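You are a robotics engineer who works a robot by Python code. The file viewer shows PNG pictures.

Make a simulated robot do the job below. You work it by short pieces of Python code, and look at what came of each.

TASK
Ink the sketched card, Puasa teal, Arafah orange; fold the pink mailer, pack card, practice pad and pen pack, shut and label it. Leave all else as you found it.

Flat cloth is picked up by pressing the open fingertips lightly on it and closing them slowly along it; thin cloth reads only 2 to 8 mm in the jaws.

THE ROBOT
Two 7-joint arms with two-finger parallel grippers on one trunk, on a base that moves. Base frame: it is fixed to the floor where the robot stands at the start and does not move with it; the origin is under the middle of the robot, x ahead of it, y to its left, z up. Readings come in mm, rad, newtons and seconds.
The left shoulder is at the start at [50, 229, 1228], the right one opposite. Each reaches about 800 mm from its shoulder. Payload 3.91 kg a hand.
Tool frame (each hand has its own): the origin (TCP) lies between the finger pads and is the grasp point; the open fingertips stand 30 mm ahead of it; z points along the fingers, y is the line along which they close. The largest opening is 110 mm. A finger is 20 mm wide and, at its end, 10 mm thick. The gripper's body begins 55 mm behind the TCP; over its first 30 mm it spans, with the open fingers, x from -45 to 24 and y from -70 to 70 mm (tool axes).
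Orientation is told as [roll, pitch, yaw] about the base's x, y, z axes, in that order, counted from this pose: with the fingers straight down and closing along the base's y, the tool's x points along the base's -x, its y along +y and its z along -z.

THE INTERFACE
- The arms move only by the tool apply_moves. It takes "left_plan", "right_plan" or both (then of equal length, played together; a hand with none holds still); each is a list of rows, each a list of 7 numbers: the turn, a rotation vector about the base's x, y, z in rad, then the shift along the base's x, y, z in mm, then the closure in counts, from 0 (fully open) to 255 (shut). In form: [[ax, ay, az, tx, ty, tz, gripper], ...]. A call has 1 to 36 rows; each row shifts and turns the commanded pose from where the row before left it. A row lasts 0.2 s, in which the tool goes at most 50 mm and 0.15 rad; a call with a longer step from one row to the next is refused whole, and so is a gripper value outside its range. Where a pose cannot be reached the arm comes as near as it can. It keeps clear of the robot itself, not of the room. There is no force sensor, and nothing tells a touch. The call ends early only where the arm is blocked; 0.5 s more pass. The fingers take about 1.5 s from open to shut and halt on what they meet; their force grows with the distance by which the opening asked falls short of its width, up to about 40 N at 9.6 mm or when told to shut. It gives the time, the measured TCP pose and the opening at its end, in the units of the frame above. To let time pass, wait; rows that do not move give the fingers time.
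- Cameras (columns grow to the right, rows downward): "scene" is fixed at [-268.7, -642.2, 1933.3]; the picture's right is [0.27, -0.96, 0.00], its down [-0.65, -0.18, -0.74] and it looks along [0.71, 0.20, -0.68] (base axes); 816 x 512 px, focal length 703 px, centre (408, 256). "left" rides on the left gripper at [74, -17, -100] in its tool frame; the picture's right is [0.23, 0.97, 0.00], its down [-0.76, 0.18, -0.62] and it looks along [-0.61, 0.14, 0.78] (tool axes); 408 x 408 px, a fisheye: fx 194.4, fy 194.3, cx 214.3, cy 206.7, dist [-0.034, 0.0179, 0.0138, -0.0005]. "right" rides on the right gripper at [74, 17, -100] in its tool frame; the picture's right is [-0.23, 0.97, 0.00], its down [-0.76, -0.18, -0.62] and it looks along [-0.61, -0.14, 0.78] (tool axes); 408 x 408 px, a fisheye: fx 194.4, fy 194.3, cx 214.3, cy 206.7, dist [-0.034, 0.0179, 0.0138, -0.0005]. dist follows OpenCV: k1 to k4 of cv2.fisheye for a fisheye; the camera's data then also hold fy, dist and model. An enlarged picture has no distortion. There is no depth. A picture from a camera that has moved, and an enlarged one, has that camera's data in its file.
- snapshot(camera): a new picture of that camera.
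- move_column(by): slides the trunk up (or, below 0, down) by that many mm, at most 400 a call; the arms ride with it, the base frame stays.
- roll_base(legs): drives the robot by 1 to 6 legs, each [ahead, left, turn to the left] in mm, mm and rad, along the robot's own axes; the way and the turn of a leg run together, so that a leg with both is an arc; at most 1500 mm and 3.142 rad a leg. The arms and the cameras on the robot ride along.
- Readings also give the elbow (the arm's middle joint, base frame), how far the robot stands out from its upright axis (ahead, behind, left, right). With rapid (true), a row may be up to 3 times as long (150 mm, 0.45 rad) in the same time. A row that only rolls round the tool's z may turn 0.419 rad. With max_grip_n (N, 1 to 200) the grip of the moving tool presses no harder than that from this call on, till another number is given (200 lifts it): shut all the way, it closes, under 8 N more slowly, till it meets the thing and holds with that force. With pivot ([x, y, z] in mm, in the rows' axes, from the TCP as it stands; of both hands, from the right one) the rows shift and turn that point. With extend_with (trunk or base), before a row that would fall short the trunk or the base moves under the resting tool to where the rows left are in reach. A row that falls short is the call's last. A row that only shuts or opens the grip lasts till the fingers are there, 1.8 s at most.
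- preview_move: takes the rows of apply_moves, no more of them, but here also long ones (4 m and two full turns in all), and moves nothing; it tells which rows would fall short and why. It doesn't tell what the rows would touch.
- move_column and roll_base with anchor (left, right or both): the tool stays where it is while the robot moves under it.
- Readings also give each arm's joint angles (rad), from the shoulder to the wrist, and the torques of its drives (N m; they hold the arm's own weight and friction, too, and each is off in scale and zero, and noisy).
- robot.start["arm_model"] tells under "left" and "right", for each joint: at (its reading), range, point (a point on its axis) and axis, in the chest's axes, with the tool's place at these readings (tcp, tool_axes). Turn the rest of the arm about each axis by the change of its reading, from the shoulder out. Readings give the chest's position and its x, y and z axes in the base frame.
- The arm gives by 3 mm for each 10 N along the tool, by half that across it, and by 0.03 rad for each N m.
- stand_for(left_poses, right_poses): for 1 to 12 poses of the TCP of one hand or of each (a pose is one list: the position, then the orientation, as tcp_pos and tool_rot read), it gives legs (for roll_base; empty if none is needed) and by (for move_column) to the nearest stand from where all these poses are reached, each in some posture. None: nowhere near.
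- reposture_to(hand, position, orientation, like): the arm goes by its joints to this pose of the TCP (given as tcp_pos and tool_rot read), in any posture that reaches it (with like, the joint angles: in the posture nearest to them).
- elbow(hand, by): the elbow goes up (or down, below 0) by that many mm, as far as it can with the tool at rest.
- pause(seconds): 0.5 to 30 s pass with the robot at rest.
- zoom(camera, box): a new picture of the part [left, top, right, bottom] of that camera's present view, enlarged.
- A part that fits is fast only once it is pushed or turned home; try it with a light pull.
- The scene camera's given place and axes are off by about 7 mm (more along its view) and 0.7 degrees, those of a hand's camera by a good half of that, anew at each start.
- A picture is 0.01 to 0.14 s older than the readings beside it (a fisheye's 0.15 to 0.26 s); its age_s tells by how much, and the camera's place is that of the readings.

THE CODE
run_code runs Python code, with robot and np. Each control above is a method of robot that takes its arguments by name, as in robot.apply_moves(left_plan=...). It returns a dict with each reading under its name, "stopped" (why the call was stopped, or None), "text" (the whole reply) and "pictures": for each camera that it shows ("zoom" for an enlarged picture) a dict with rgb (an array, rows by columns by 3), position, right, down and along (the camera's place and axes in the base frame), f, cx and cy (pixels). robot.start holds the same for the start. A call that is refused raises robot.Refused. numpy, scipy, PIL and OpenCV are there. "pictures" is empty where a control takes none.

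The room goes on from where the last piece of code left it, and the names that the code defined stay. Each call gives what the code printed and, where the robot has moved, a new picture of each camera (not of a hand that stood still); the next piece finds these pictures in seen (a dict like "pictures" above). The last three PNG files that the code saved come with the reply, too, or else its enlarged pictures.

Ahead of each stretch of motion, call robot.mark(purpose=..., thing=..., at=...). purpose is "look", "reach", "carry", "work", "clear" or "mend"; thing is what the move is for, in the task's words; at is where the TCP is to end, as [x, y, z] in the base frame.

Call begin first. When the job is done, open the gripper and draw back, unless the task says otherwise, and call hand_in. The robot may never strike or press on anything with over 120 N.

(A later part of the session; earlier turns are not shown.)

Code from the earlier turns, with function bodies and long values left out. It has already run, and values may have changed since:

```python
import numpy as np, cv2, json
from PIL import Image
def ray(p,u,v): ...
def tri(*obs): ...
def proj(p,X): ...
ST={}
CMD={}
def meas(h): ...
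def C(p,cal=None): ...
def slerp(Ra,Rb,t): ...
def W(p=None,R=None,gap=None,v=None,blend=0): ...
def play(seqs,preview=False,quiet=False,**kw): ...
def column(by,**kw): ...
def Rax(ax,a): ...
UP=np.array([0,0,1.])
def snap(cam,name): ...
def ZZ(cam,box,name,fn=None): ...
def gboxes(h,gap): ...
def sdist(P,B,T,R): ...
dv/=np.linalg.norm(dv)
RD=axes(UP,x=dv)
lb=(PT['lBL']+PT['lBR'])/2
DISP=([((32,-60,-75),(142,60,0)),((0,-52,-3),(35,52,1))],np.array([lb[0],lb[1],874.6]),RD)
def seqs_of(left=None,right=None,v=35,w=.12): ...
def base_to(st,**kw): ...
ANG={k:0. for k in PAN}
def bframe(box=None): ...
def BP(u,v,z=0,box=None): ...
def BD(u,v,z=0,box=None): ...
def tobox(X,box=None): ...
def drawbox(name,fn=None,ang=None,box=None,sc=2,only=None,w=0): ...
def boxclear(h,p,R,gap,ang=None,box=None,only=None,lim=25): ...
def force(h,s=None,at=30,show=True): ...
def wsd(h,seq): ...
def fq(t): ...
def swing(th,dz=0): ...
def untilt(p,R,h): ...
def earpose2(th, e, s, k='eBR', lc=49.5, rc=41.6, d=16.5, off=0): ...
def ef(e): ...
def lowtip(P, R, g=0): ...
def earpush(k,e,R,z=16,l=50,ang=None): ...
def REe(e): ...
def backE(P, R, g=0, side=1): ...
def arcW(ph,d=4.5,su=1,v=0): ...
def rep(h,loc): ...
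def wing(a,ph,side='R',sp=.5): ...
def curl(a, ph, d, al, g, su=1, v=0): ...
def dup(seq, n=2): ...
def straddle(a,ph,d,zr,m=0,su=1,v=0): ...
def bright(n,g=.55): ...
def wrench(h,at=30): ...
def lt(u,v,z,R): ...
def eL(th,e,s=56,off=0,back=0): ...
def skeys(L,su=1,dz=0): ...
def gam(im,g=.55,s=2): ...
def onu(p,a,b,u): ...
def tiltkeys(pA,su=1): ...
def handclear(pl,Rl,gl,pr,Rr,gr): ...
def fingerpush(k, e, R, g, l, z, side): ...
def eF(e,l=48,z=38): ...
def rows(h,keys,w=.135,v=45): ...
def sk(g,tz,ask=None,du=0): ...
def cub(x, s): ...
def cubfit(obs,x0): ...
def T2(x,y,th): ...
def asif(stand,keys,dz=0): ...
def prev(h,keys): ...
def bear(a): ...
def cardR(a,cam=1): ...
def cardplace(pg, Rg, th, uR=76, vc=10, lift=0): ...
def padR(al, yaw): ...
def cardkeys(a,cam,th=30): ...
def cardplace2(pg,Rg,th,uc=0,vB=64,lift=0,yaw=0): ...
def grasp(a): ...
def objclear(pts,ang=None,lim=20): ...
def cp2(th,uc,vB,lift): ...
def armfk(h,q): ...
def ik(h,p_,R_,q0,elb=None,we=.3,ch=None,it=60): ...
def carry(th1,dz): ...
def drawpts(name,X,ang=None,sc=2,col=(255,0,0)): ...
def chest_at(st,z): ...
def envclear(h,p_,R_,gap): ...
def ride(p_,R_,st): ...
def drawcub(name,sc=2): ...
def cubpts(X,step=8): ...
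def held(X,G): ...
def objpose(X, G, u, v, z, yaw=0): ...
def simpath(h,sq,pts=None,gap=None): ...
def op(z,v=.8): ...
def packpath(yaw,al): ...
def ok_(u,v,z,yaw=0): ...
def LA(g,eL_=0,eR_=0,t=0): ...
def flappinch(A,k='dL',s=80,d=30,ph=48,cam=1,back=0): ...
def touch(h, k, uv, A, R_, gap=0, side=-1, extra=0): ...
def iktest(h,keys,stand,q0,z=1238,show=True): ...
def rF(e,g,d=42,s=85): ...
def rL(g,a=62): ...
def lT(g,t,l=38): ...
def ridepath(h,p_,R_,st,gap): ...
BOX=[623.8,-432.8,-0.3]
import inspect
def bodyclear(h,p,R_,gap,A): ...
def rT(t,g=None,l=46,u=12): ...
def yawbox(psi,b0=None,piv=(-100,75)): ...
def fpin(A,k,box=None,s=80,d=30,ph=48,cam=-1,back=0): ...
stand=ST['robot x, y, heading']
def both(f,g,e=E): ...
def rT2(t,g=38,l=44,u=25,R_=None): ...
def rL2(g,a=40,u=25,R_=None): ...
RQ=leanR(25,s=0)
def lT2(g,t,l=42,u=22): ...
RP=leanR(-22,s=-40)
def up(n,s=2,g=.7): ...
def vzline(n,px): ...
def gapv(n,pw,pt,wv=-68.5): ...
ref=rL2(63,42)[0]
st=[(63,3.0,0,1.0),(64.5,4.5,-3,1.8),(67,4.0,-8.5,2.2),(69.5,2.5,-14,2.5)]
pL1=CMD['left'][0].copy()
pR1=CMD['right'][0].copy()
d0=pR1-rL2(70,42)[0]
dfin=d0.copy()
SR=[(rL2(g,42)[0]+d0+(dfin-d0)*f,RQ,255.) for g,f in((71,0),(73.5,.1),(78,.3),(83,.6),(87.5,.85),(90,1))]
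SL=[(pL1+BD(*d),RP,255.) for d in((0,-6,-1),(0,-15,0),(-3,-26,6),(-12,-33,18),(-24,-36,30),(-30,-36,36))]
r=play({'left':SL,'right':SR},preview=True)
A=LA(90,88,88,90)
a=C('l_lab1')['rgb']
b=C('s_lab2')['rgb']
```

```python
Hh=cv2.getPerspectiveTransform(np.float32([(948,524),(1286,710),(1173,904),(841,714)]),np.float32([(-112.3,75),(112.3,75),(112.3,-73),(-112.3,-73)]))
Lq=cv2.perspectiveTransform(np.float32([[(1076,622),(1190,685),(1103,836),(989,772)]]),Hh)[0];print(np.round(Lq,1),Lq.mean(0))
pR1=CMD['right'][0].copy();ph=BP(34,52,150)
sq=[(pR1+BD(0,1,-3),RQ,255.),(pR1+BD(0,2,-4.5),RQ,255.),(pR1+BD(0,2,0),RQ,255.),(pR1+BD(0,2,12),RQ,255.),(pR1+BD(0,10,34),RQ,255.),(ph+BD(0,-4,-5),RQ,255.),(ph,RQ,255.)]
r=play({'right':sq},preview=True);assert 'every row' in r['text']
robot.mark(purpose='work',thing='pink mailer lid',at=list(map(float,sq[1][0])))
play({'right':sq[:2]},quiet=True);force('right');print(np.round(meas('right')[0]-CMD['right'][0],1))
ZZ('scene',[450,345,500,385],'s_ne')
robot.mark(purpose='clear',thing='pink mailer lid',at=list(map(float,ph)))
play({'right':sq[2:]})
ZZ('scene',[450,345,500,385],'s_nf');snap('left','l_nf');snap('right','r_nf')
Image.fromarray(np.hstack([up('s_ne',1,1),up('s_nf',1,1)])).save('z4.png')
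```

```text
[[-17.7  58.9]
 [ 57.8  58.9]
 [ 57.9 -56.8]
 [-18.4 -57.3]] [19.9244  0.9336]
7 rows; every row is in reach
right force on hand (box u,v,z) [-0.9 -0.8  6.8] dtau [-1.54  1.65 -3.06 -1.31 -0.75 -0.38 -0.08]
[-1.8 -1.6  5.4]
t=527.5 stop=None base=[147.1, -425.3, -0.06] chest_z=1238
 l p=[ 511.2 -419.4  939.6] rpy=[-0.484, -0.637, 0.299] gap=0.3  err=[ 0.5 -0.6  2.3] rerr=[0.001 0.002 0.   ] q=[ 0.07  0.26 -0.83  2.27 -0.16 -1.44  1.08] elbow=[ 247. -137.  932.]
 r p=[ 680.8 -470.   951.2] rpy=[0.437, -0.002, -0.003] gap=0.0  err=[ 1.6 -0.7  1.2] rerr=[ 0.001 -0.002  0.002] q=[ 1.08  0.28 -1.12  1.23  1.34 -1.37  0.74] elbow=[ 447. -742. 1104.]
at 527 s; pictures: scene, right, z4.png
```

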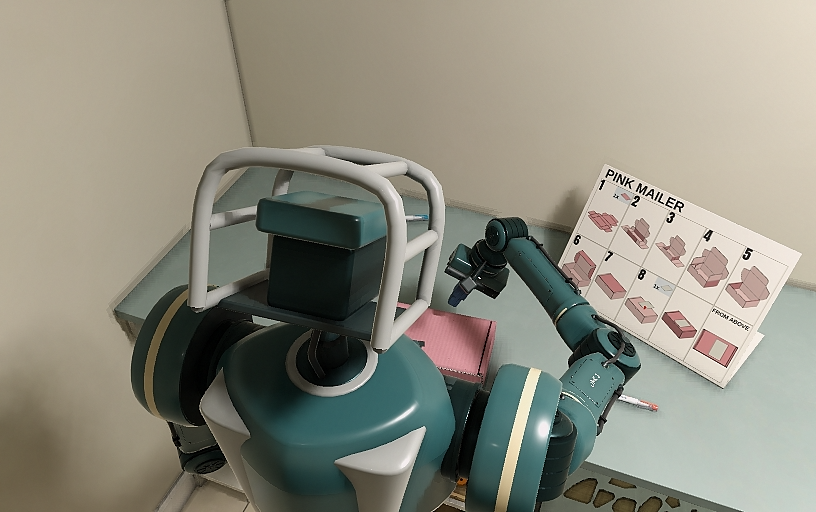

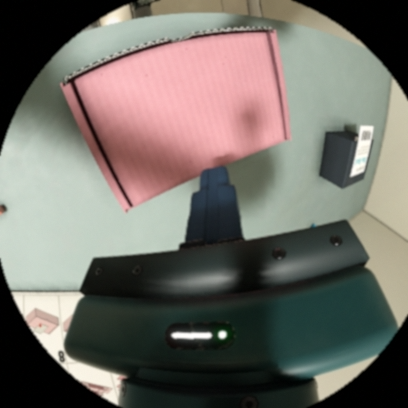

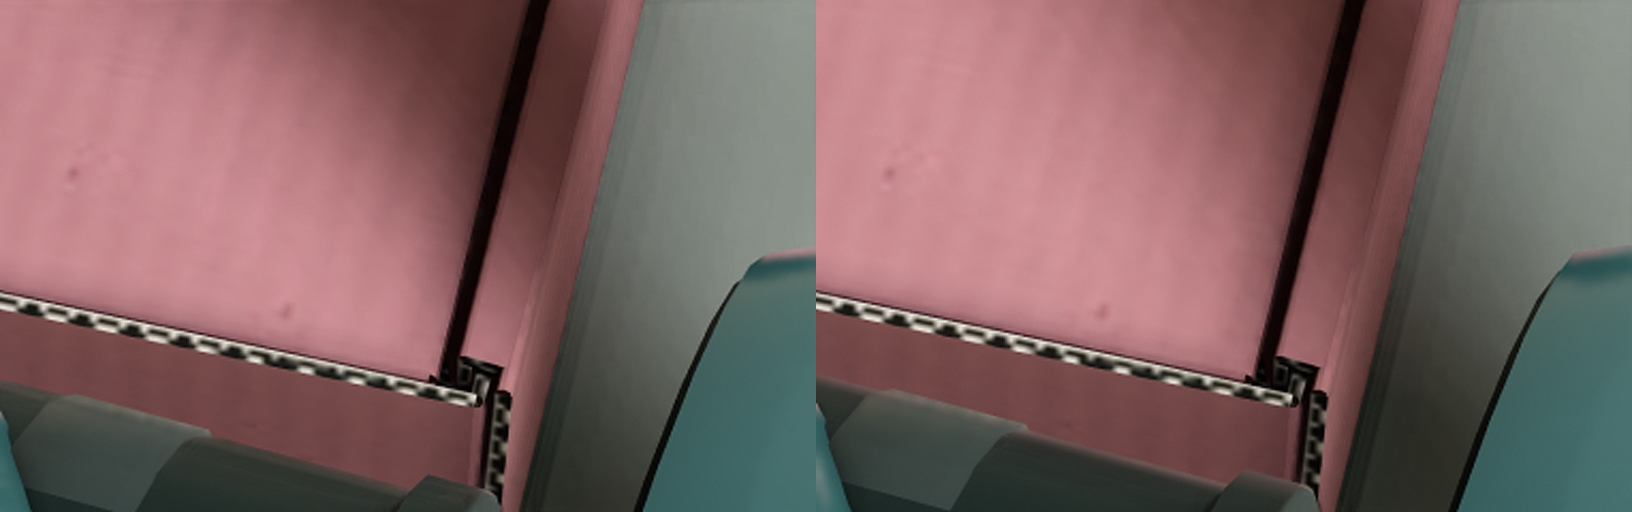

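```python
A=LA(91.5,90,90,90)
Image.fromarray(np.hstack([drawbox('l_nf',None,A,only=['lid','front','sR','sL'],sc=3)[150:750,350:1100],drawbox('r_nf',None,A,only=['lid','front','sR','sL'],sc=3)[50:650,150:900]])).save('hands.png')
ZZ('right',[315,115,385,195],'r_d2')
LC=np.array([(733.9,-47.7,874.3),(720.3,-122.7,874.5),(832.2,-143.4,875.5),(846.3,-68.4,875)])
im=up('r_d2',2,1);uv=proj(C('r_d2'),LC)*2;cv2.polylines(im,[np.int32(uv)],True,(255,0,0),1);Image.fromarray(im).save('z1.png')
bl=-10.5
def lR(a,pitch,cam): return Rax(bear(a+90),pitch)@cardR(a,cam)
print(np.round(lR(0,10,1),2))
for cam in(1,-1):
    Rg=lR(bl,2,cam);pg=lb+Rg[:,2]*(17-30);Rpl=lR(0,10,cam);ppl=BP(20,-53+17,85)-30*Rpl[:,2]
    K=[tuple(CMD['left'][:2]),(np.array([600,-230,935.]),slerp(CMD['left'][1],Rg,.6)),(pg-45*Rg[:,2],Rg),(pg,Rg),(pg-40*Rg[:,2]+UP*35,Rg),((pg+ppl)/2+np.array([-30,0,40]),slerp(Rg,Rpl,.5)),(ppl+UP*25,Rpl),(ppl,Rpl),(ppl-35*Rpl[:,2],Rpl)]
    print('cam',cam);iktest('left',K,stand,ST['left_joint angles'],z=1238)
```

```text
[[-0.   -0.17  0.98]
 [-1.    0.    0.  ]
 [-0.   -0.98 -0.17]]
cam 1
   [-205.  -27.  135.] [-0.3   0.59 -0.19  2.12  0.16 -0.41  1.52] elb [164. -27. 984.] wr [ 268.  277. -246.] 0 
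   [-361.   44.   77.] [-0.16  0.64 -0.14  1.49  0.42  0.27  1.77] elb [203. -16. 988.] wr [ 313.  405. -355.] 0 
   [-352.   88.   75.] [ 0.02  0.62 -0.24  1.35  0.41  0.26  1.79] elb [246. -25. 984.] wr [ 357.  399. -356.] 0 
   [-360.   49.  111.] [-0.18  0.66 -0.09  1.61  0.45  0.17  1.76] elb [199.  -9. 993.] wr [ 318.  404. -320.] 0 
   [-166.  -19.  123.] [-0.36 -0.12 -0.05  1.99  0.07 -0.17  1.38] elb [ 120. -232.  943.] wr [ 262.  190. -296.] 0 
   [ 20. -66. 115.] [-0.6  -0.8  -0.22  1.76 -0.32  0.15  1.07] elb [  94. -419. 1052.] wr [ 229.  -16. -290.] 0 LIM
   [ 20. -66.  90.] [-0.55 -0.78 -0.16  1.68 -0.3   0.21  1.09] elb [ 101. -413. 1041.] wr [ 229.  -16. -315.] 0 LIM
   [  20. -100.   96.] [-0.69 -0.76 -0.25  1.75 -0.31  0.24  1.1 ] elb [  71. -409. 1055.] wr [ 194.  -19. -309.] 0 LIM
cam -1
   [-205.  -27.  135.] [ 0.19  0.93 -0.94  2.18 -0.52 -1.06  0.63] elb [ 275.   35. 1045.] wr [ 263.  218. -234.] 0 
   [-361.   44.   77.] [ 0.21  1.05 -0.96  1.49 -1.64 -0.69  1.16] elb [ 273.   57. 1075.] wr [ 313.  405. -355.] 0 
   [-352.   88.   75.] [ 0.33  0.95 -0.97  1.36 -1.69 -0.6   1.21] elb [ 299.   37. 1057.] wr [ 357.  399. -356.] 0 
   [-360.   49.  111.] [ 0.19  1.11 -0.89  1.61 -1.54 -0.63  1.07] elb [ 268.   68. 1091.] wr [ 318.  404. -320.] 0 
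   [-166.  -19.  123.] [ 0.12  0.75 -0.96  1.99 -1.03 -0.94  0.11] elb [ 263.   -3. 1004.] wr [ 262.  190. -296.] 0 
   [ 20. -66. 115.] [ 0.16  0.15 -1.14  1.76 -1.14 -1.25 -0.18] elb [ 268. -174.  934.] wr [ 229.  -16. -290.] 0 
   [ 20. -66.  90.] [ 0.15  0.15 -1.15  1.68 -1.18 -1.23 -0.1 ] elb [ 267. -175.  933.] wr [ 229.  -16. -315.] 0 
   [  20. -100.   96.] [ 0.09  0.16 -1.2   1.75 -1.23 -1.28 -0.12] elb [ 248. -169.  931.] wr [ 194.  -19. -309.] 0
at 527 s; pictures: hands.png, z1.png
```

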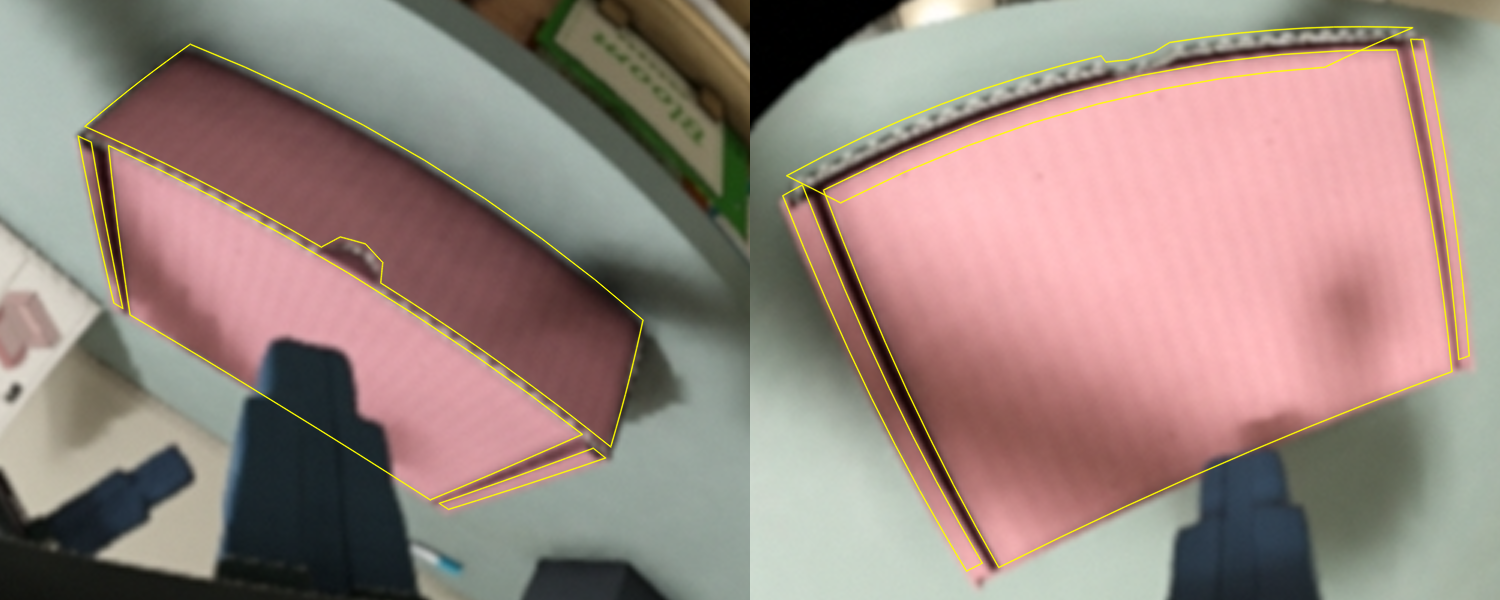

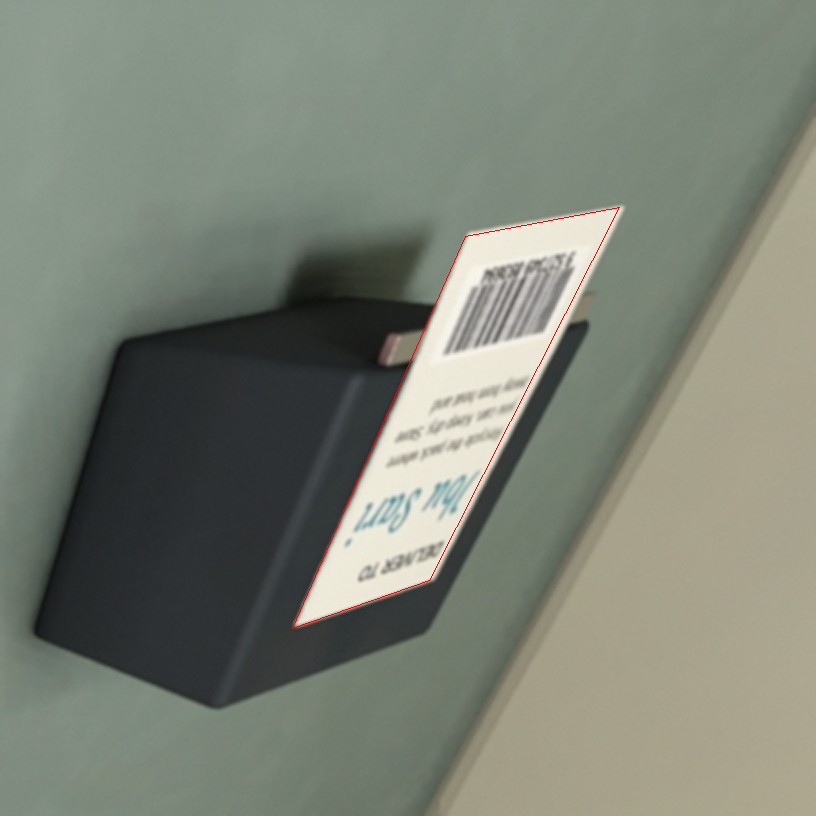

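```python
BOX[0]+=1.2;ANG.update(LA(91.5,90,90,90))
Rg=lR(bl,2,-1);pg=lb+UP*.2+Rg[:,2]*(17-30);ppre=pg-40*Rg[:,2]
R_c=CMD['left'][1]
wp=[W(np.array([610,-170,940.]),slerp(R_c,Rg,.72),26,blend=70),W(ppre,Rg,26)]
sq=seqs_of(left=wp,v=40,w=.13)['left']
simpath('left',sq)
r=play({'left':sq},preview=True)
```

```text
[ -27. -114.  137.] 292 {'tab': 102, 'disp': 308, 'wall': 599} elb 444 {} oth 87
[ -47. -105.  138.] 289 {'tab': 105, 'disp': 291, 'wall': 592} elb 424 {} oth 92
[-68. -97. 138.] 286 {'tab': 108, 'disp': 269, 'wall': 581} elb 403 {} oth 99
[-88. -89. 138.] 284 {'tab': 111, 'disp': 248, 'wall': 565} elb 382 {} oth 108
[-108.  -81.  138.] 284 {'tab': 110, 'disp': 228, 'wall': 545} elb 362 {} oth 119
[-128.  -73.  139.] 285 {'tab': 108, 'disp': 207, 'wall': 525} elb 342 {} oth 132
[-149.  -65.  139.] 287 {'tab': 107, 'disp': 186, 'wall': 505} elb 323 {} oth 147
[-169.  -57.  139.] 290 {'tab': 107, 'disp': 167, 'wall': 485} elb 306 {} oth 165
[-189.  -48.  139.] 296 {'tab': 106, 'disp': 149, 'wall': 466} elb 291 {} oth 184
[-210.  -40.  139.] 303 {'tab': 102, 'disp': 133, 'wall': 445} elb 277 {} oth 205
[-230.  -31.  138.] 314 {'tab': 93, 'disp': 118, 'wall': 416} elb 266 {} oth 225
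[-250.  -22.  135.] 329 {'tab': 84, 'disp': 104, 'wall': 388} elb 258 {} oth 242
[-270.  -11.  129.] 348 {'tab': 75, 'disp': 86, 'wall': 360} elb 253 {} oth 258
[-290.    0.  121.] 371 {'tab': 66, 'disp': 67, 'wall': 333} elb 251 {} oth 277
[-310.   13.  110.] 399 {'tab': 52, 'disp': 52, 'wall': 306} elb 252 {} oth 299
[-330.   27.   97.] 430 {'tab': 37, 'disp': 39, 'wall': 279} elb 255 {} oth 319
[-350.   40.   83.] 462 {'tab': 23, 'disp': 29, 'wall': 253} elb 260 {} oth 336
[-360.   47.   77.] 478 {'tab': 17, 'disp': 25, 'wall': 240} elb 263 {} oth 346
18 rows; every row is in reach
at 527 s; pictures: scene
```

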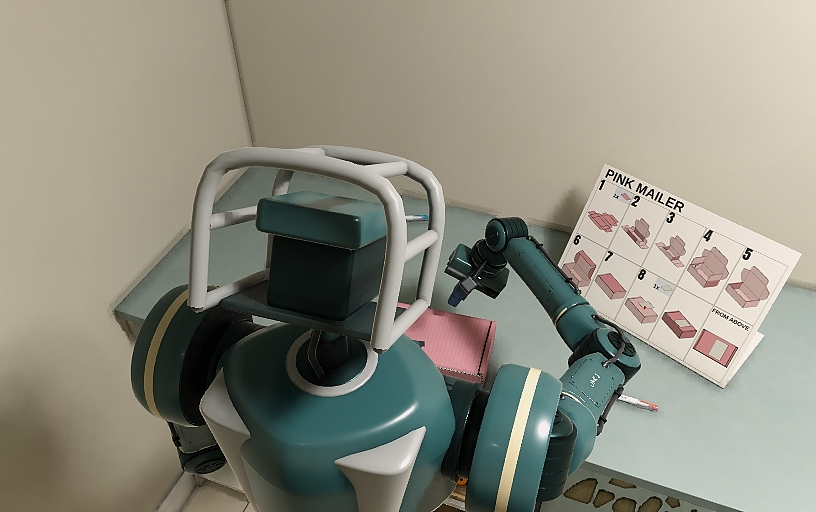

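```python
robot.mark(purpose='reach',thing='label',at=list(map(float,pg)))
play({'left':sq})
force('left')
snap('left','l_p0');ZZ('left',[140,70,300,230],'l_p0z');ZZ('right',[315,75,405,195],'r_p0z')
def ov(n,P,s=2,g=1):
    im=up(n,s,g);cv2.polylines(im,[np.int32(proj(C(n),P)*s*8)],True,(255,0,0),1,cv2.LINE_AA,3);return im
Image.fromarray(np.hstack([ov('l_p0z',LC),ov('r_p0z',LC)])).save('z1.png')
```

```text
t=531.5 stop=None base=[147.1, -425.3, -0.06] chest_z=1238
 l p=[675.  -78.8 876.8] rpy=[1.531, -0.002, -1.757] gap=25.8  err=[-0.1 -3.1  0.2] rerr=[-0.001  0.005 -0.003] q=[ 0.23  1.03 -0.96  1.48 -1.64 -0.67  1.16] elbow=[ 278.   56. 1073.]
 r p=[ 680.6 -470.   950.8] rpy=[0.437, -0.003, -0.003] gap=0.0  err=[ 1.4 -0.7  0.8] rerr=[ 0.001 -0.003  0.002] q=[ 1.08  0.28 -1.12  1.23  1.34 -1.37  0.74] elbow=[ 447. -742. 1104.]
left force on hand (box u,v,z) [ 0.9 -5.6  0.8] dtau [ 2.97  0.75  0.38 -1.21  0.16 -0.1  -0.03]
at 531 s; pictures: scene, left, z1.png
```

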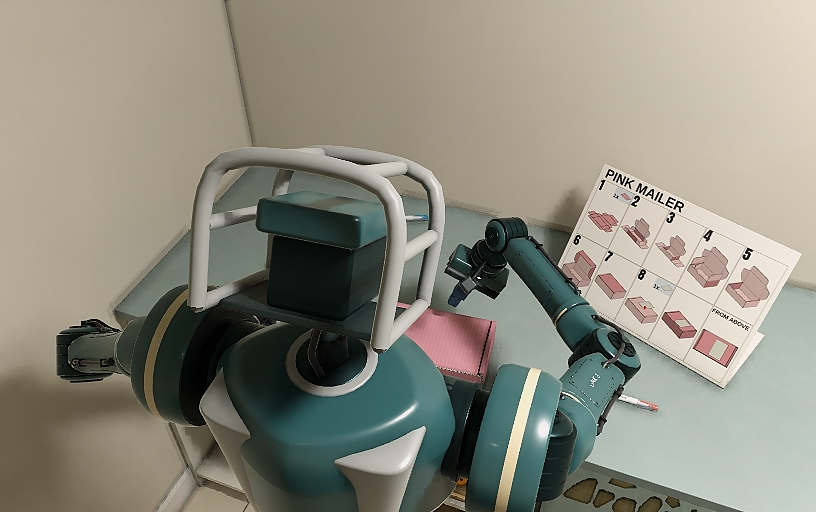

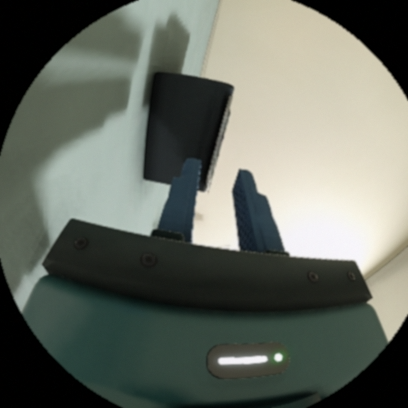

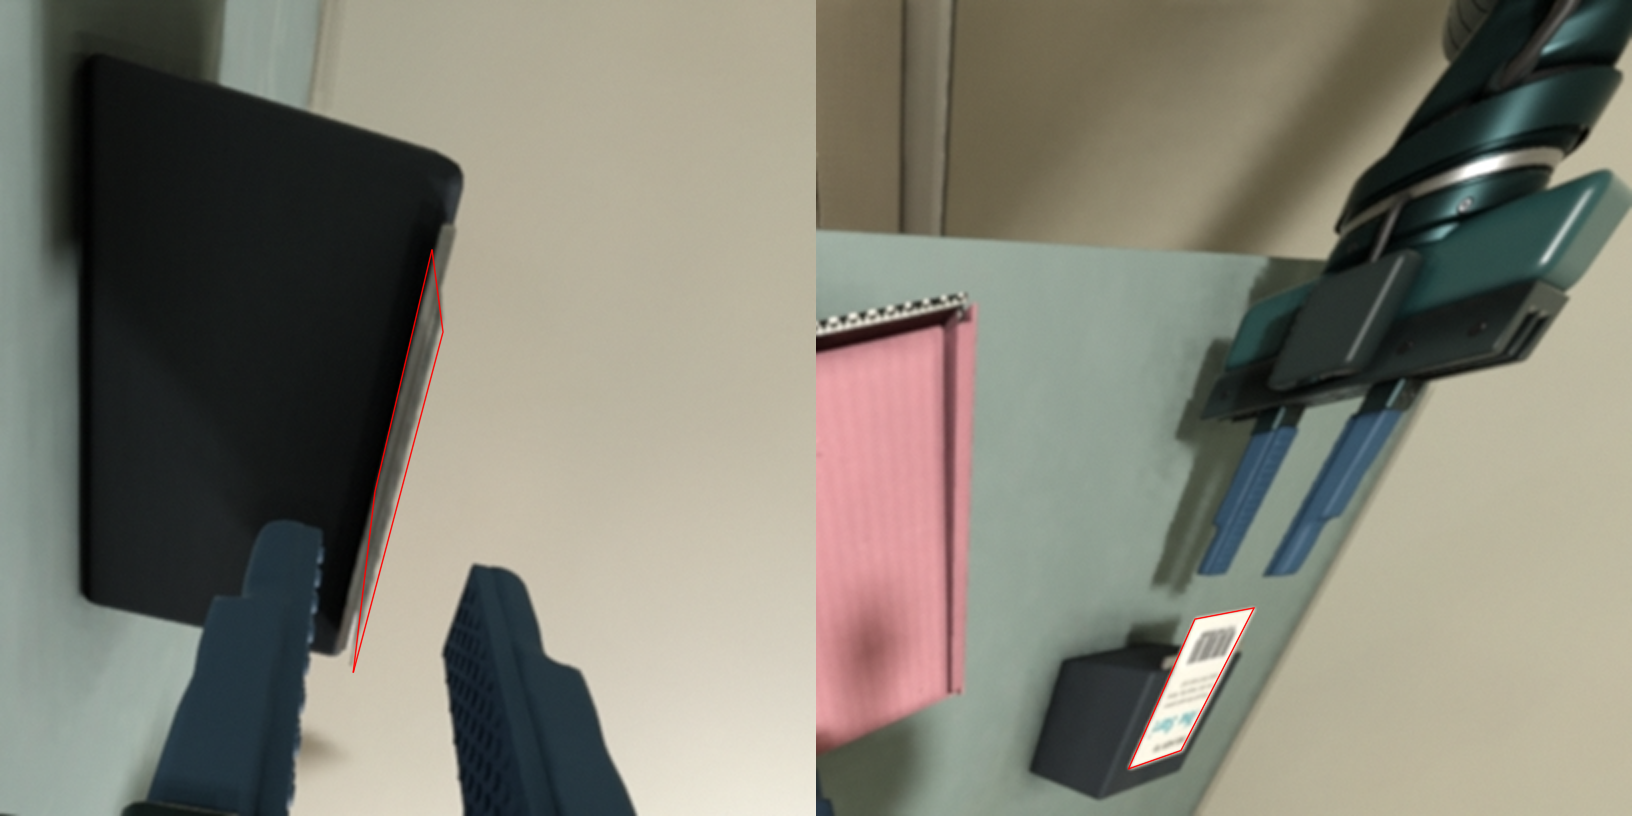

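```python
pg2=pg+np.array([0,2.0,-.3])
sq=seqs_of(left=[W(pg2,Rg,16)],v=14)['left']+[(pg2,Rg,255.)]
r=play({'left':sq},preview=True);assert 'every row' in r['text']
play({'left':sq},max_grip_n=200)
force('left')
ZZ('left',[150,90,290,230],'l_p1z');ZZ('right',[325,125,395,195],'r_p1z')
Image.fromarray(np.hstack([ov('l_p1z',LC),ov('r_p1z',LC)])).save('z1.png')
pm,Rm_=meas('left');LT=(LC-pm)@Rm_;print(np.round(LT,1))
```

```text
5 rows; every row is in reach
t=533.3 stop=None base=[147.1, -425.3, -0.06] chest_z=1238
 l p=[714.5 -83.  877.2] rpy=[1.536, 0.0, -1.758] gap=0.3  err=[ 0.1 -2.   2.3] rerr=[-0.    -0.    -0.004] q=[ 0.34  0.95 -0.97  1.36 -1.7  -0.6   1.21] elbow=[ 300.   38. 1057.]
 r p=[ 680.4 -470.   950.9] rpy=[0.437, -0.003, -0.003] gap=0.0  err=[ 1.2 -0.7  0.9] rerr=[ 0.001 -0.003  0.002] q=[ 1.08  0.28 -1.12  1.23  1.34 -1.37  0.74] elbow=[ 447. -742. 1104.]
left force on hand (box u,v,z) [ 1.5 -4.   3.1] dtau [ 0.99  0.33 -0.93 -2.19  0.16  0.33  0.02]
[[ 38.3  -2.5  12.6]
 [-37.9  -2.2  13.2]
 [-37.4   2.7 126.9]
 [ 38.9   2.2 126.8]]
at 533 s; pictures: scene, left, z1.png
```

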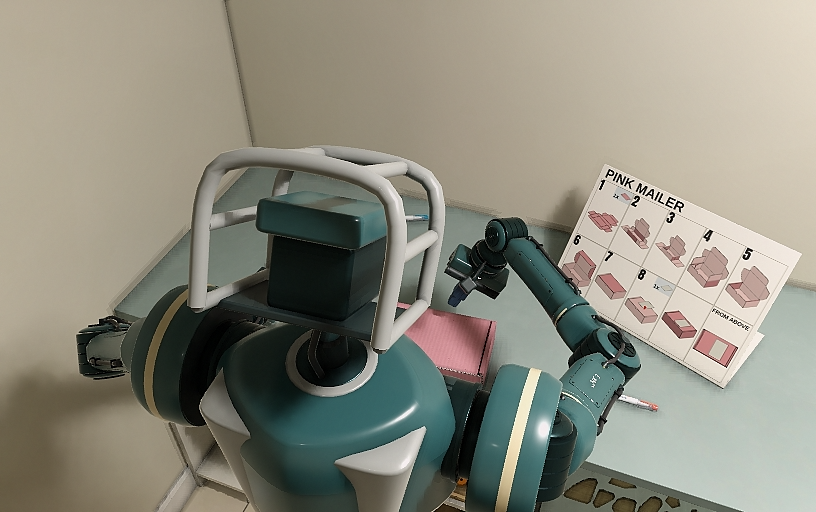

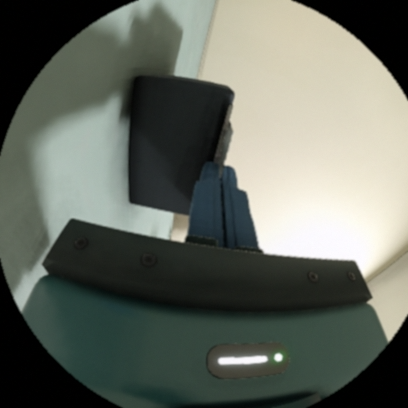

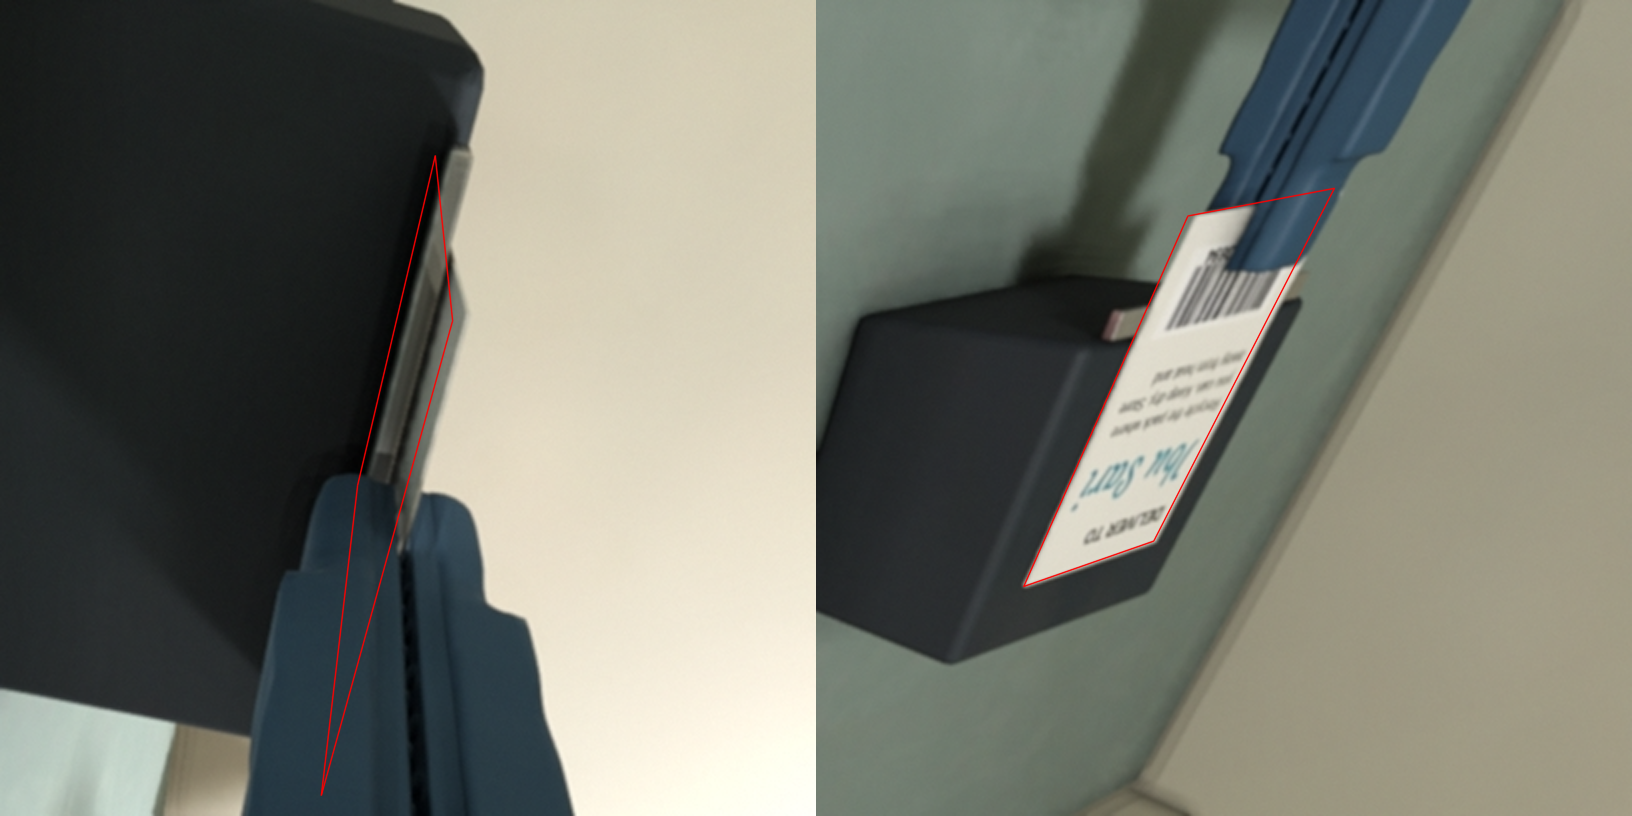

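```python
pc=CMD['left'][0].copy()
sq=[(pc+UP*z-dv*b,Rg,255.) for z,b in((4,.5),(11,2),(20,6),(29,12),(33,15))]
robot.mark(purpose='carry',thing='label',at=list(map(float,sq[-1][0])))
play({'left':sq})
force('left')
pm,Rm_=meas('left');LT0=LT.copy();LT0[:,1]=0;P=LT0@Rm_.T+pm
ZZ('left',[130,70,290,230],'l_p2z');ZZ('right',[325,115,405,195],'r_p2z')
Image.fromarray(np.hstack([ov('l_p2z',P),ov('r_p2z',P)])).save('z1.png')
```

```text
t=534.7 stop=None base=[147.1, -425.3, -0.06] chest_z=1238
 l p=[701.3 -79.5 908.9] rpy=[1.532, 0.0, -1.758] gap=0.3  err=[ 1.6 -1.3  1. ] rerr=[ 0.001  0.004 -0.004] q=[ 0.28  1.05 -0.91  1.52 -1.56 -0.57  1.09] elbow=[ 284.   57. 1078.]
 r p=[ 680.6 -470.   950.8] rpy=[0.437, -0.003, -0.003] gap=0.0  err=[ 1.4 -0.7  0.8] rerr=[ 0.001 -0.003  0.002] q=[ 1.08  0.28 -1.12  1.23  1.34 -1.37  0.74] elbow=[ 447. -742. 1104.]
left force on hand (box u,v,z) [ 1.4 -4.2  0.3] dtau [ 2.32  1.16  0.43 -1.3   0.03 -0.2   0.01]
at 535 s; pictures: scene, left, z1.png
```

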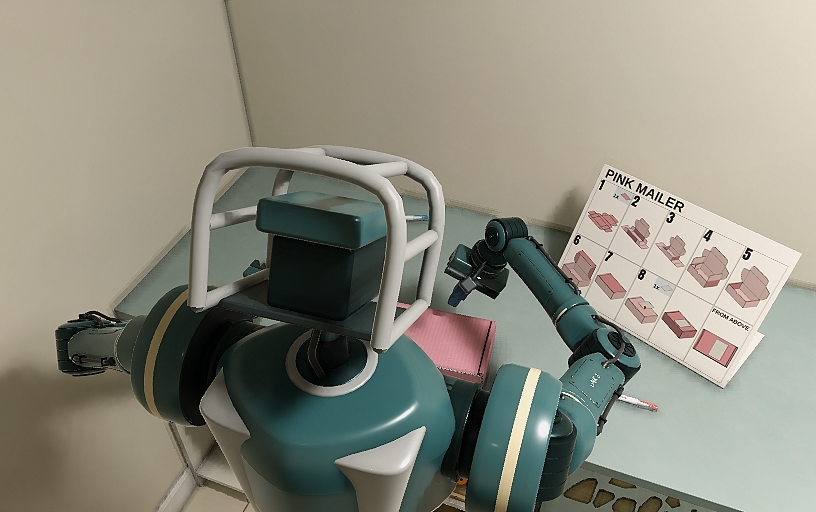

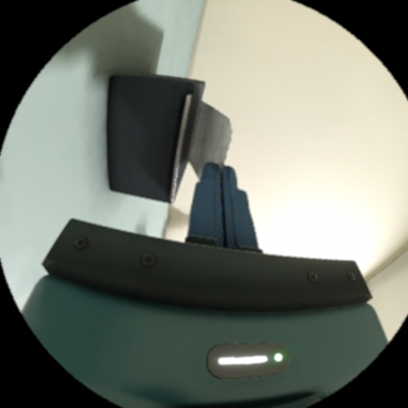

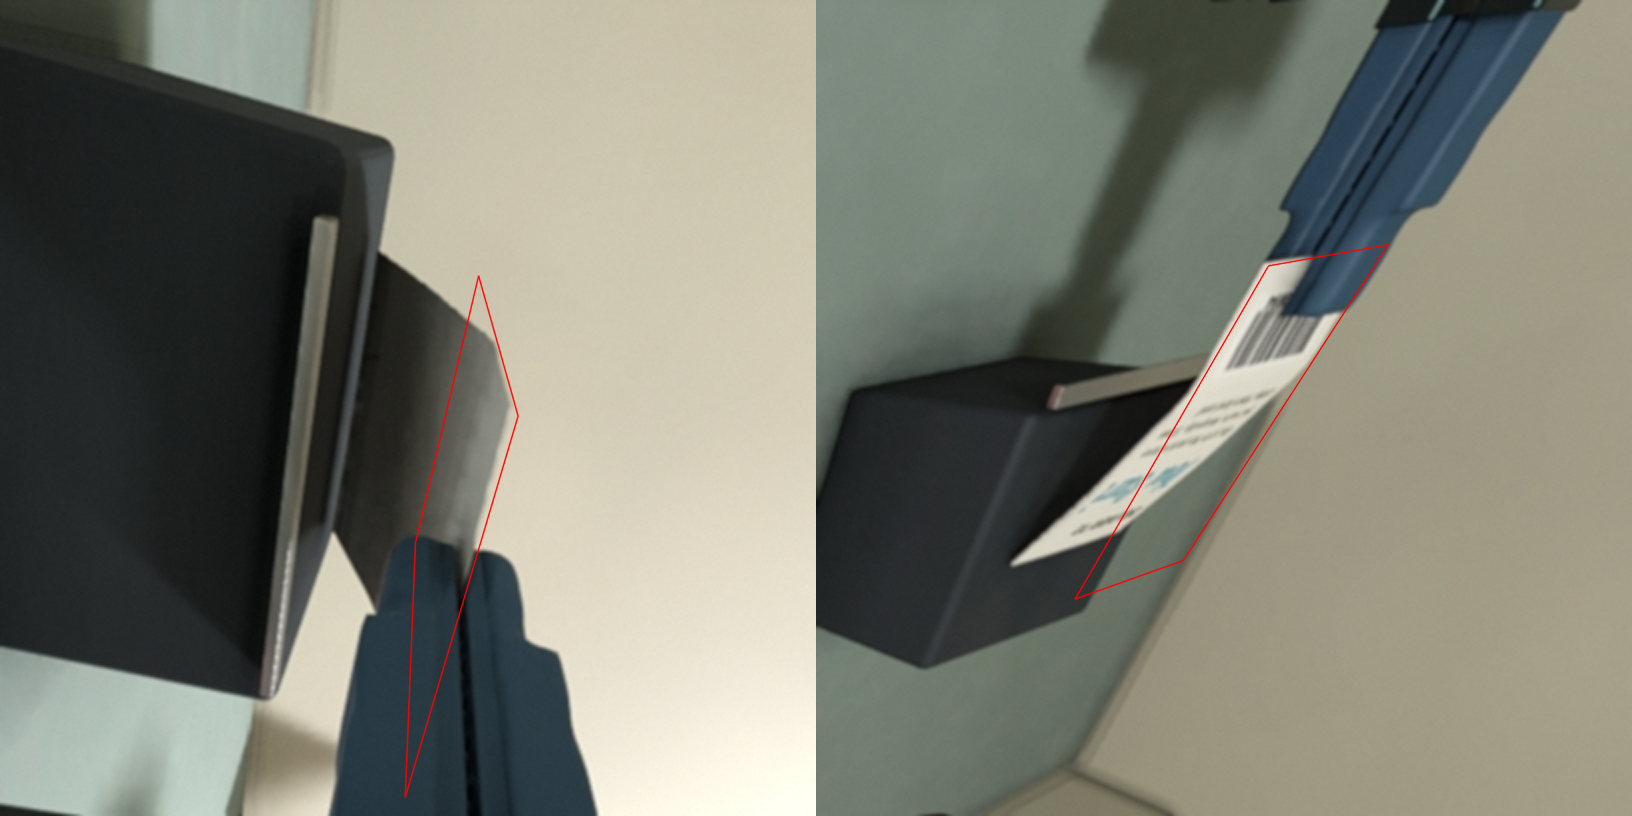

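```python
pc=CMD['left'][0].copy();Rmid=lR(-4,0,-1);pmid=np.array([625,-205,965.])
sq=seqs_of(left=[W(pc+UP*58-dv*20,Rg,None,v=22,blend=30),W(pmid,Rmid,None)],v=28)['left']
simpath('left',sq[::2])
r=play({'left':sq},preview=True);assert 'every row' in r['text']
robot.mark(purpose='carry',thing='label',at=list(map(float,pmid)))
play({'left':sq})
pm,Rm_=meas('left');P=LT0@Rm_.T+pm
uv=proj(seen['right'] if False else C('r_nf'),P.mean(0)[None]-UP*25)[0];print(uv)
ZZ('left',[100,60,290,250],'l_p3z');ZZ('right',[uv[0]-55,uv[1]-55,min(uv[0]+55,408),uv[1]+55],'r_p3z')
Image.fromarray(np.hstack([ov('l_p3z',P),ov('r_p3z',P)])).save('z1.png')
```

```text
[-358.   69.  118.] 462 {'tab': 57, 'disp': 31, 'wall': 240} elb 254 {} oth 333
[-355.   54.  156.] 425 {'tab': 96, 'disp': 71, 'wall': 244} elb 239 {} oth 330
[-314.   32.  166.] 390 {'tab': 105, 'disp': 85, 'wall': 292} elb 243 {} oth 290
[-266.   12.  165.] 366 {'tab': 104, 'disp': 96, 'wall': 347} elb 259 {} oth 248
[-230.   -3.  165.] 354 {'tab': 103, 'disp': 118, 'wall': 387} elb 277 {} oth 220
9 rows; every row is in reach
t=537.1 stop=None base=[147.1, -425.3, -0.06] chest_z=1238
 l p=[ 623.5 -206.4  966.4] rpy=[1.576, -0.004, -1.642] gap=0.3  err=[-1.5 -1.4  1.4] rerr=[-0.004 -0.005 -0.001] q=[ 0.17  0.96 -0.94  2.04 -1.07 -0.95  0.3 ] elbow=[ 273.   42. 1051.]
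 r p=[ 680.7 -469.9  950.8] rpy=[0.437, -0.003, -0.003] gap=0.0  err=[ 1.5 -0.6  0.8] rerr=[ 0.001 -0.003  0.002] q=[ 1.08  0.28 -1.12  1.23  1.34 -1.37  0.74] elbow=[ 447. -742. 1104.]
[375.1501 131.2176]
at 537 s; pictures: scene, left, z1.png
```

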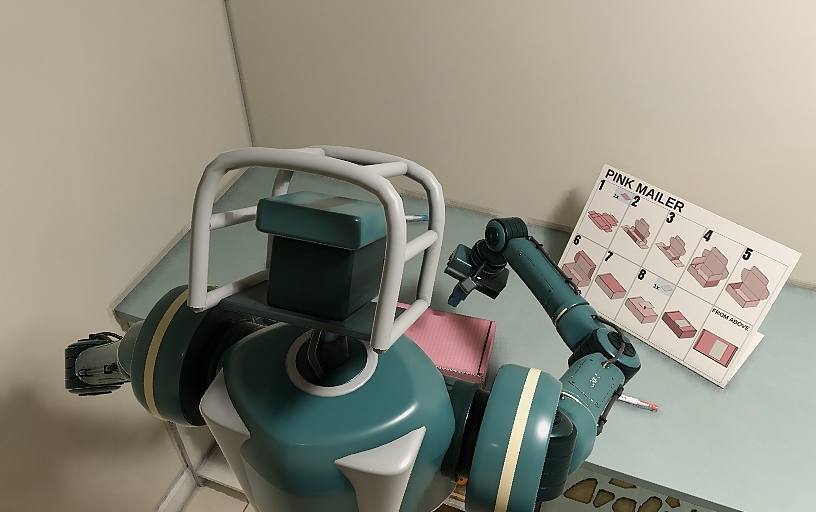

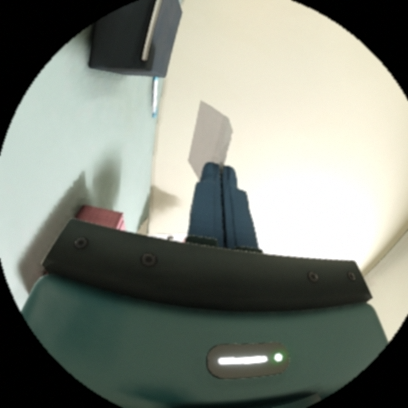

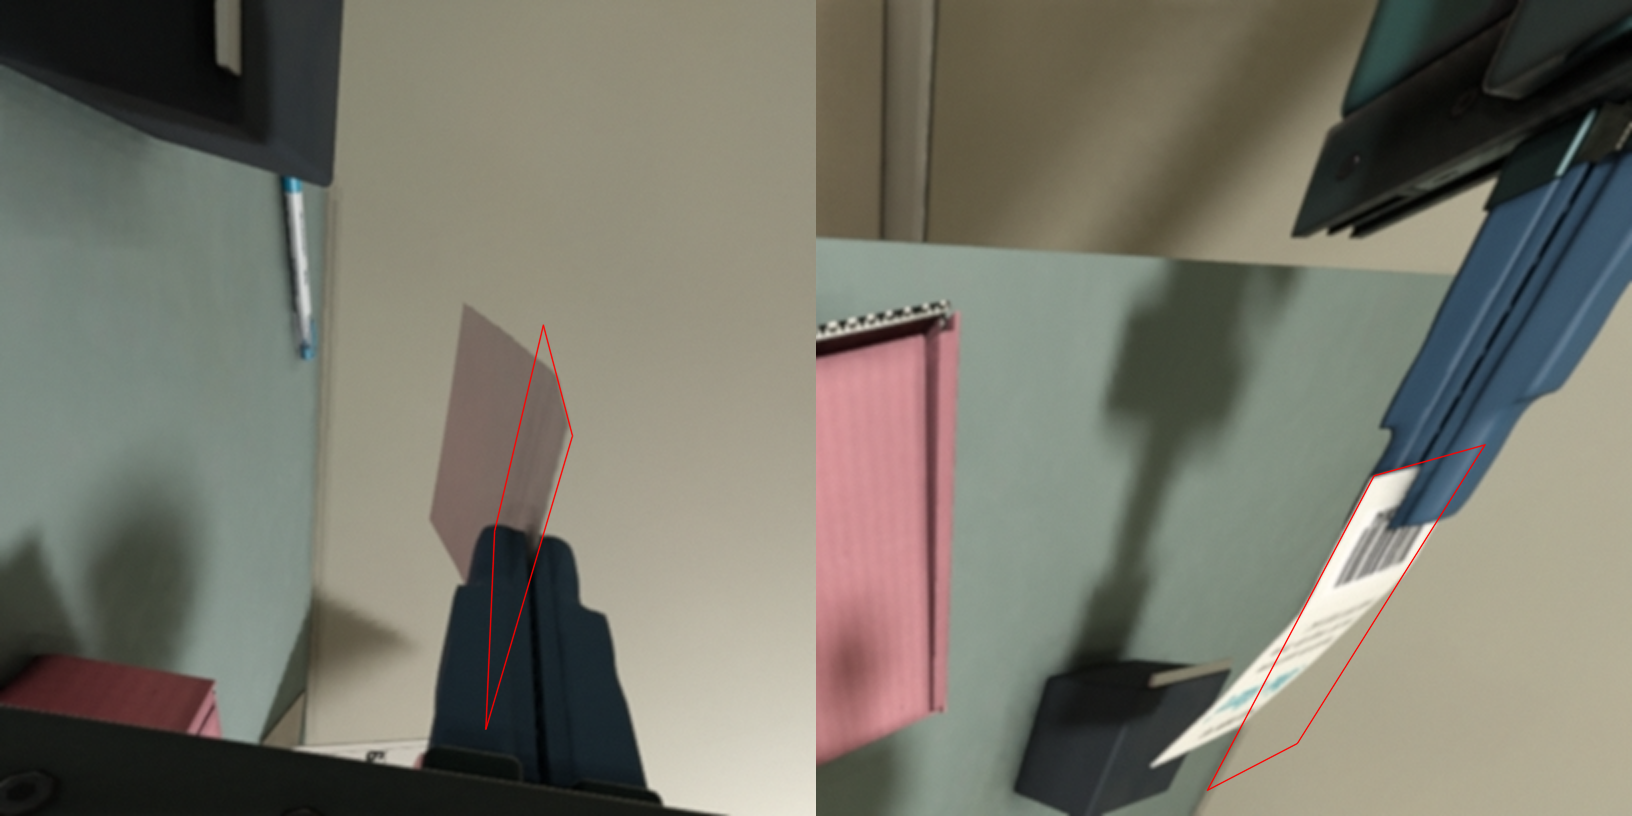

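```python
def onplane(n,px,p0,nrm):
    c=C(n);d=ray(c,px[0]/2,px[1]/2);d=np.array(d[1] if isinstance(d,tuple) else d);o=np.array(c['position']);return o+d*((p0-o)@nrm)/(d@nrm)
FR=tri((C('l_p3z'),430/2,519/2),(C('r_p3z'),335/2,768/2));print(FR)
FRp=FR[0] if isinstance(FR,tuple) else FR
print('FR tool',np.round((FRp-pm)@Rm_,1))
for n,px,x in(('l_p3z',(464,303),38.8),('l_p3z',(430,519),-37.5),('r_p3z',(335,768),-37.5),('r_p3z',(1373-816,476),-37.9),('l_p3z',(567,425),38.3)):
    print(n,np.round((onplane(n,px,pm+x*Rm_[:,0],Rm_[:,0])-pm)@Rm_,1))
# profile of the right edge from the right camera
for px in((1373,476),(1335,540),(1298,612),(1262,650),(1225,688),(1190,726),(1151,768)):
    print(np.round((onplane('r_p3z',(px[0]-816,px[1]),pm-37.7*Rm_[:,0],Rm_[:,0])-pm)@Rm_,1))
```

```text
(array([ 744.6563, -251.9373,  941.1921]), [0.5, 0.5])
FR tool [-36.7 -26.  124. ]
l_p3z [ 38.8 -26.7 128.2]
l_p3z [-37.5 -26.5 125.2]
r_p3z [-37.5 -25.2 123.6]
r_p3z [-37.9  -0.1  13.3]
l_p3z [38.3 -0.5 18.3]
[-37.7  -0.2  13.3]
[-37.7  -1.1  29.7]
[-37.7  -0.9  51.4]
[-37.7  -5.5  64.9]
[-37.7 -11.1  80.7]
[-37.7 -17.1  99. ]
[-37.7 -25.1 123.5]
at 537 s; pictures: none, as the robot has not moved
```

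```python
UL,VF,ZF=20.,59.5,67.9
def lpose(t1,t2,t3,dz=0,du=0,dv_=0):
    a=np.radians([t1,t2,t3]);v=VF-38*np.cos(a).sum()+dv_;z=ZF+38*np.sin(a).sum()+dz
    R_=lR(BOX[2],t1,-1);return BP(UL+du,v,z)-13*R_[:,2]-.5*R_[:,0],R_
ph,Rh=lpose(5,24.5,24.5,dz=20);print(np.round(tobox(ph)))
sq=seqs_of(left=[W(BP(-60,-66,145),slerp(Rmid,Rh,.8),None,blend=60),W(ph,Rh,None,v=22)],v=32)['left']
LP=np.array([(x,y,z) for x in(-38,0,38) for y,z in((0,13),(0,51),(-13,88),(-27,124))],float)
for p,R_,c in sq:
    P=LP@R_.T+p;print(np.round(tobox(p)),round(P[:,2].min()-800),round(sdist(P,gboxes('right',0),*meas('right')).min()),handclear(p,R_,0,*meas('right'),0)[0],boxclear('left',p,R_,0,lim=30))
r=play({'left':sq},preview=True);assert 'every row' in r['text']
robot.mark(purpose='carry',thing='label',at=list(map(float,lpose(15,8,8)[0])))
play({'left':sq})
snap('right','r_p4');snap('left','l_p4');pm,Rm_=meas('left')
T4=np.array([BP(UL+a,VF-b,ZF-b*.03) for a,b in((-38,0),(38,0),(38,114),(-38,114))])
im=drawbox('r_p4',None,only=['lid','sR','sL'],sc=3);cv2.polylines(im,[np.int32(proj(C('r_p4'),T4)*3)],True,(0,0,255),1)
Pp=np.array([(38.3,0,13),(38.5,0,51),(38.9,-26,124),(-37.4,-26,124),(-37.7,0,51),(-37.9,0,13)])@Rm_.T+pm
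cv2.polylines(im,[np.int32(proj(C('r_p4'),Pp)*3)],True,(255,0,0),1)
Image.fromarray(im[:750,100:1100]).save('z1.png');ZZ('scene',[400,280,510,390],'s_p4','z2.png')
```

```text
[ 21. -60. 124.]
[-216.   -8.  163.] 136 187 209.5 {}
[-188.  -19.  160.] 131 159 187.6 {}
[-160.  -29.  157.] 126 131 164.0 {}
[-131.  -40.  153.] 121 103 142.9 {}
[-103.  -50.  150.] 117 76 123.1 {}
[-77. -57. 146.] 112 52 106.3 {}
[-52. -62. 142.] 106 32 93.1 {}
[-30. -64. 137.] 101 23 83.2 {}
[-10. -63. 132.] 95 20 76.1 {}
[ 10. -61. 127.] 89 27 72.9 {}
[ 21. -60. 124.] 86 25 72.1 {}
11 rows; every row is in reach
t=539.8 stop=None base=[147.1, -425.3, -0.06] chest_z=1238
 l p=[ 567.3 -457.3  925. ] rpy=[1.487, -0.003, -1.576] gap=0.3  err=[-0.6 -1.3  1.1] rerr=[-0.003 -0.003 -0.007] q=[ 0.21  0.16 -1.19  1.72 -1.2  -1.27 -0.11] elbow=[ 282. -175.  940.]
 r p=[ 680.6 -469.9  950.9] rpy=[0.437, -0.003, -0.003] gap=0.0  err=[ 1.4 -0.6  0.9] rerr=[ 0.001 -0.003  0.002] q=[ 1.08  0.28 -1.12  1.23  1.34 -1.37  0.74] elbow=[ 447. -742. 1104.]
at 540 s; pictures: scene, left, z1.png, z2.png
```

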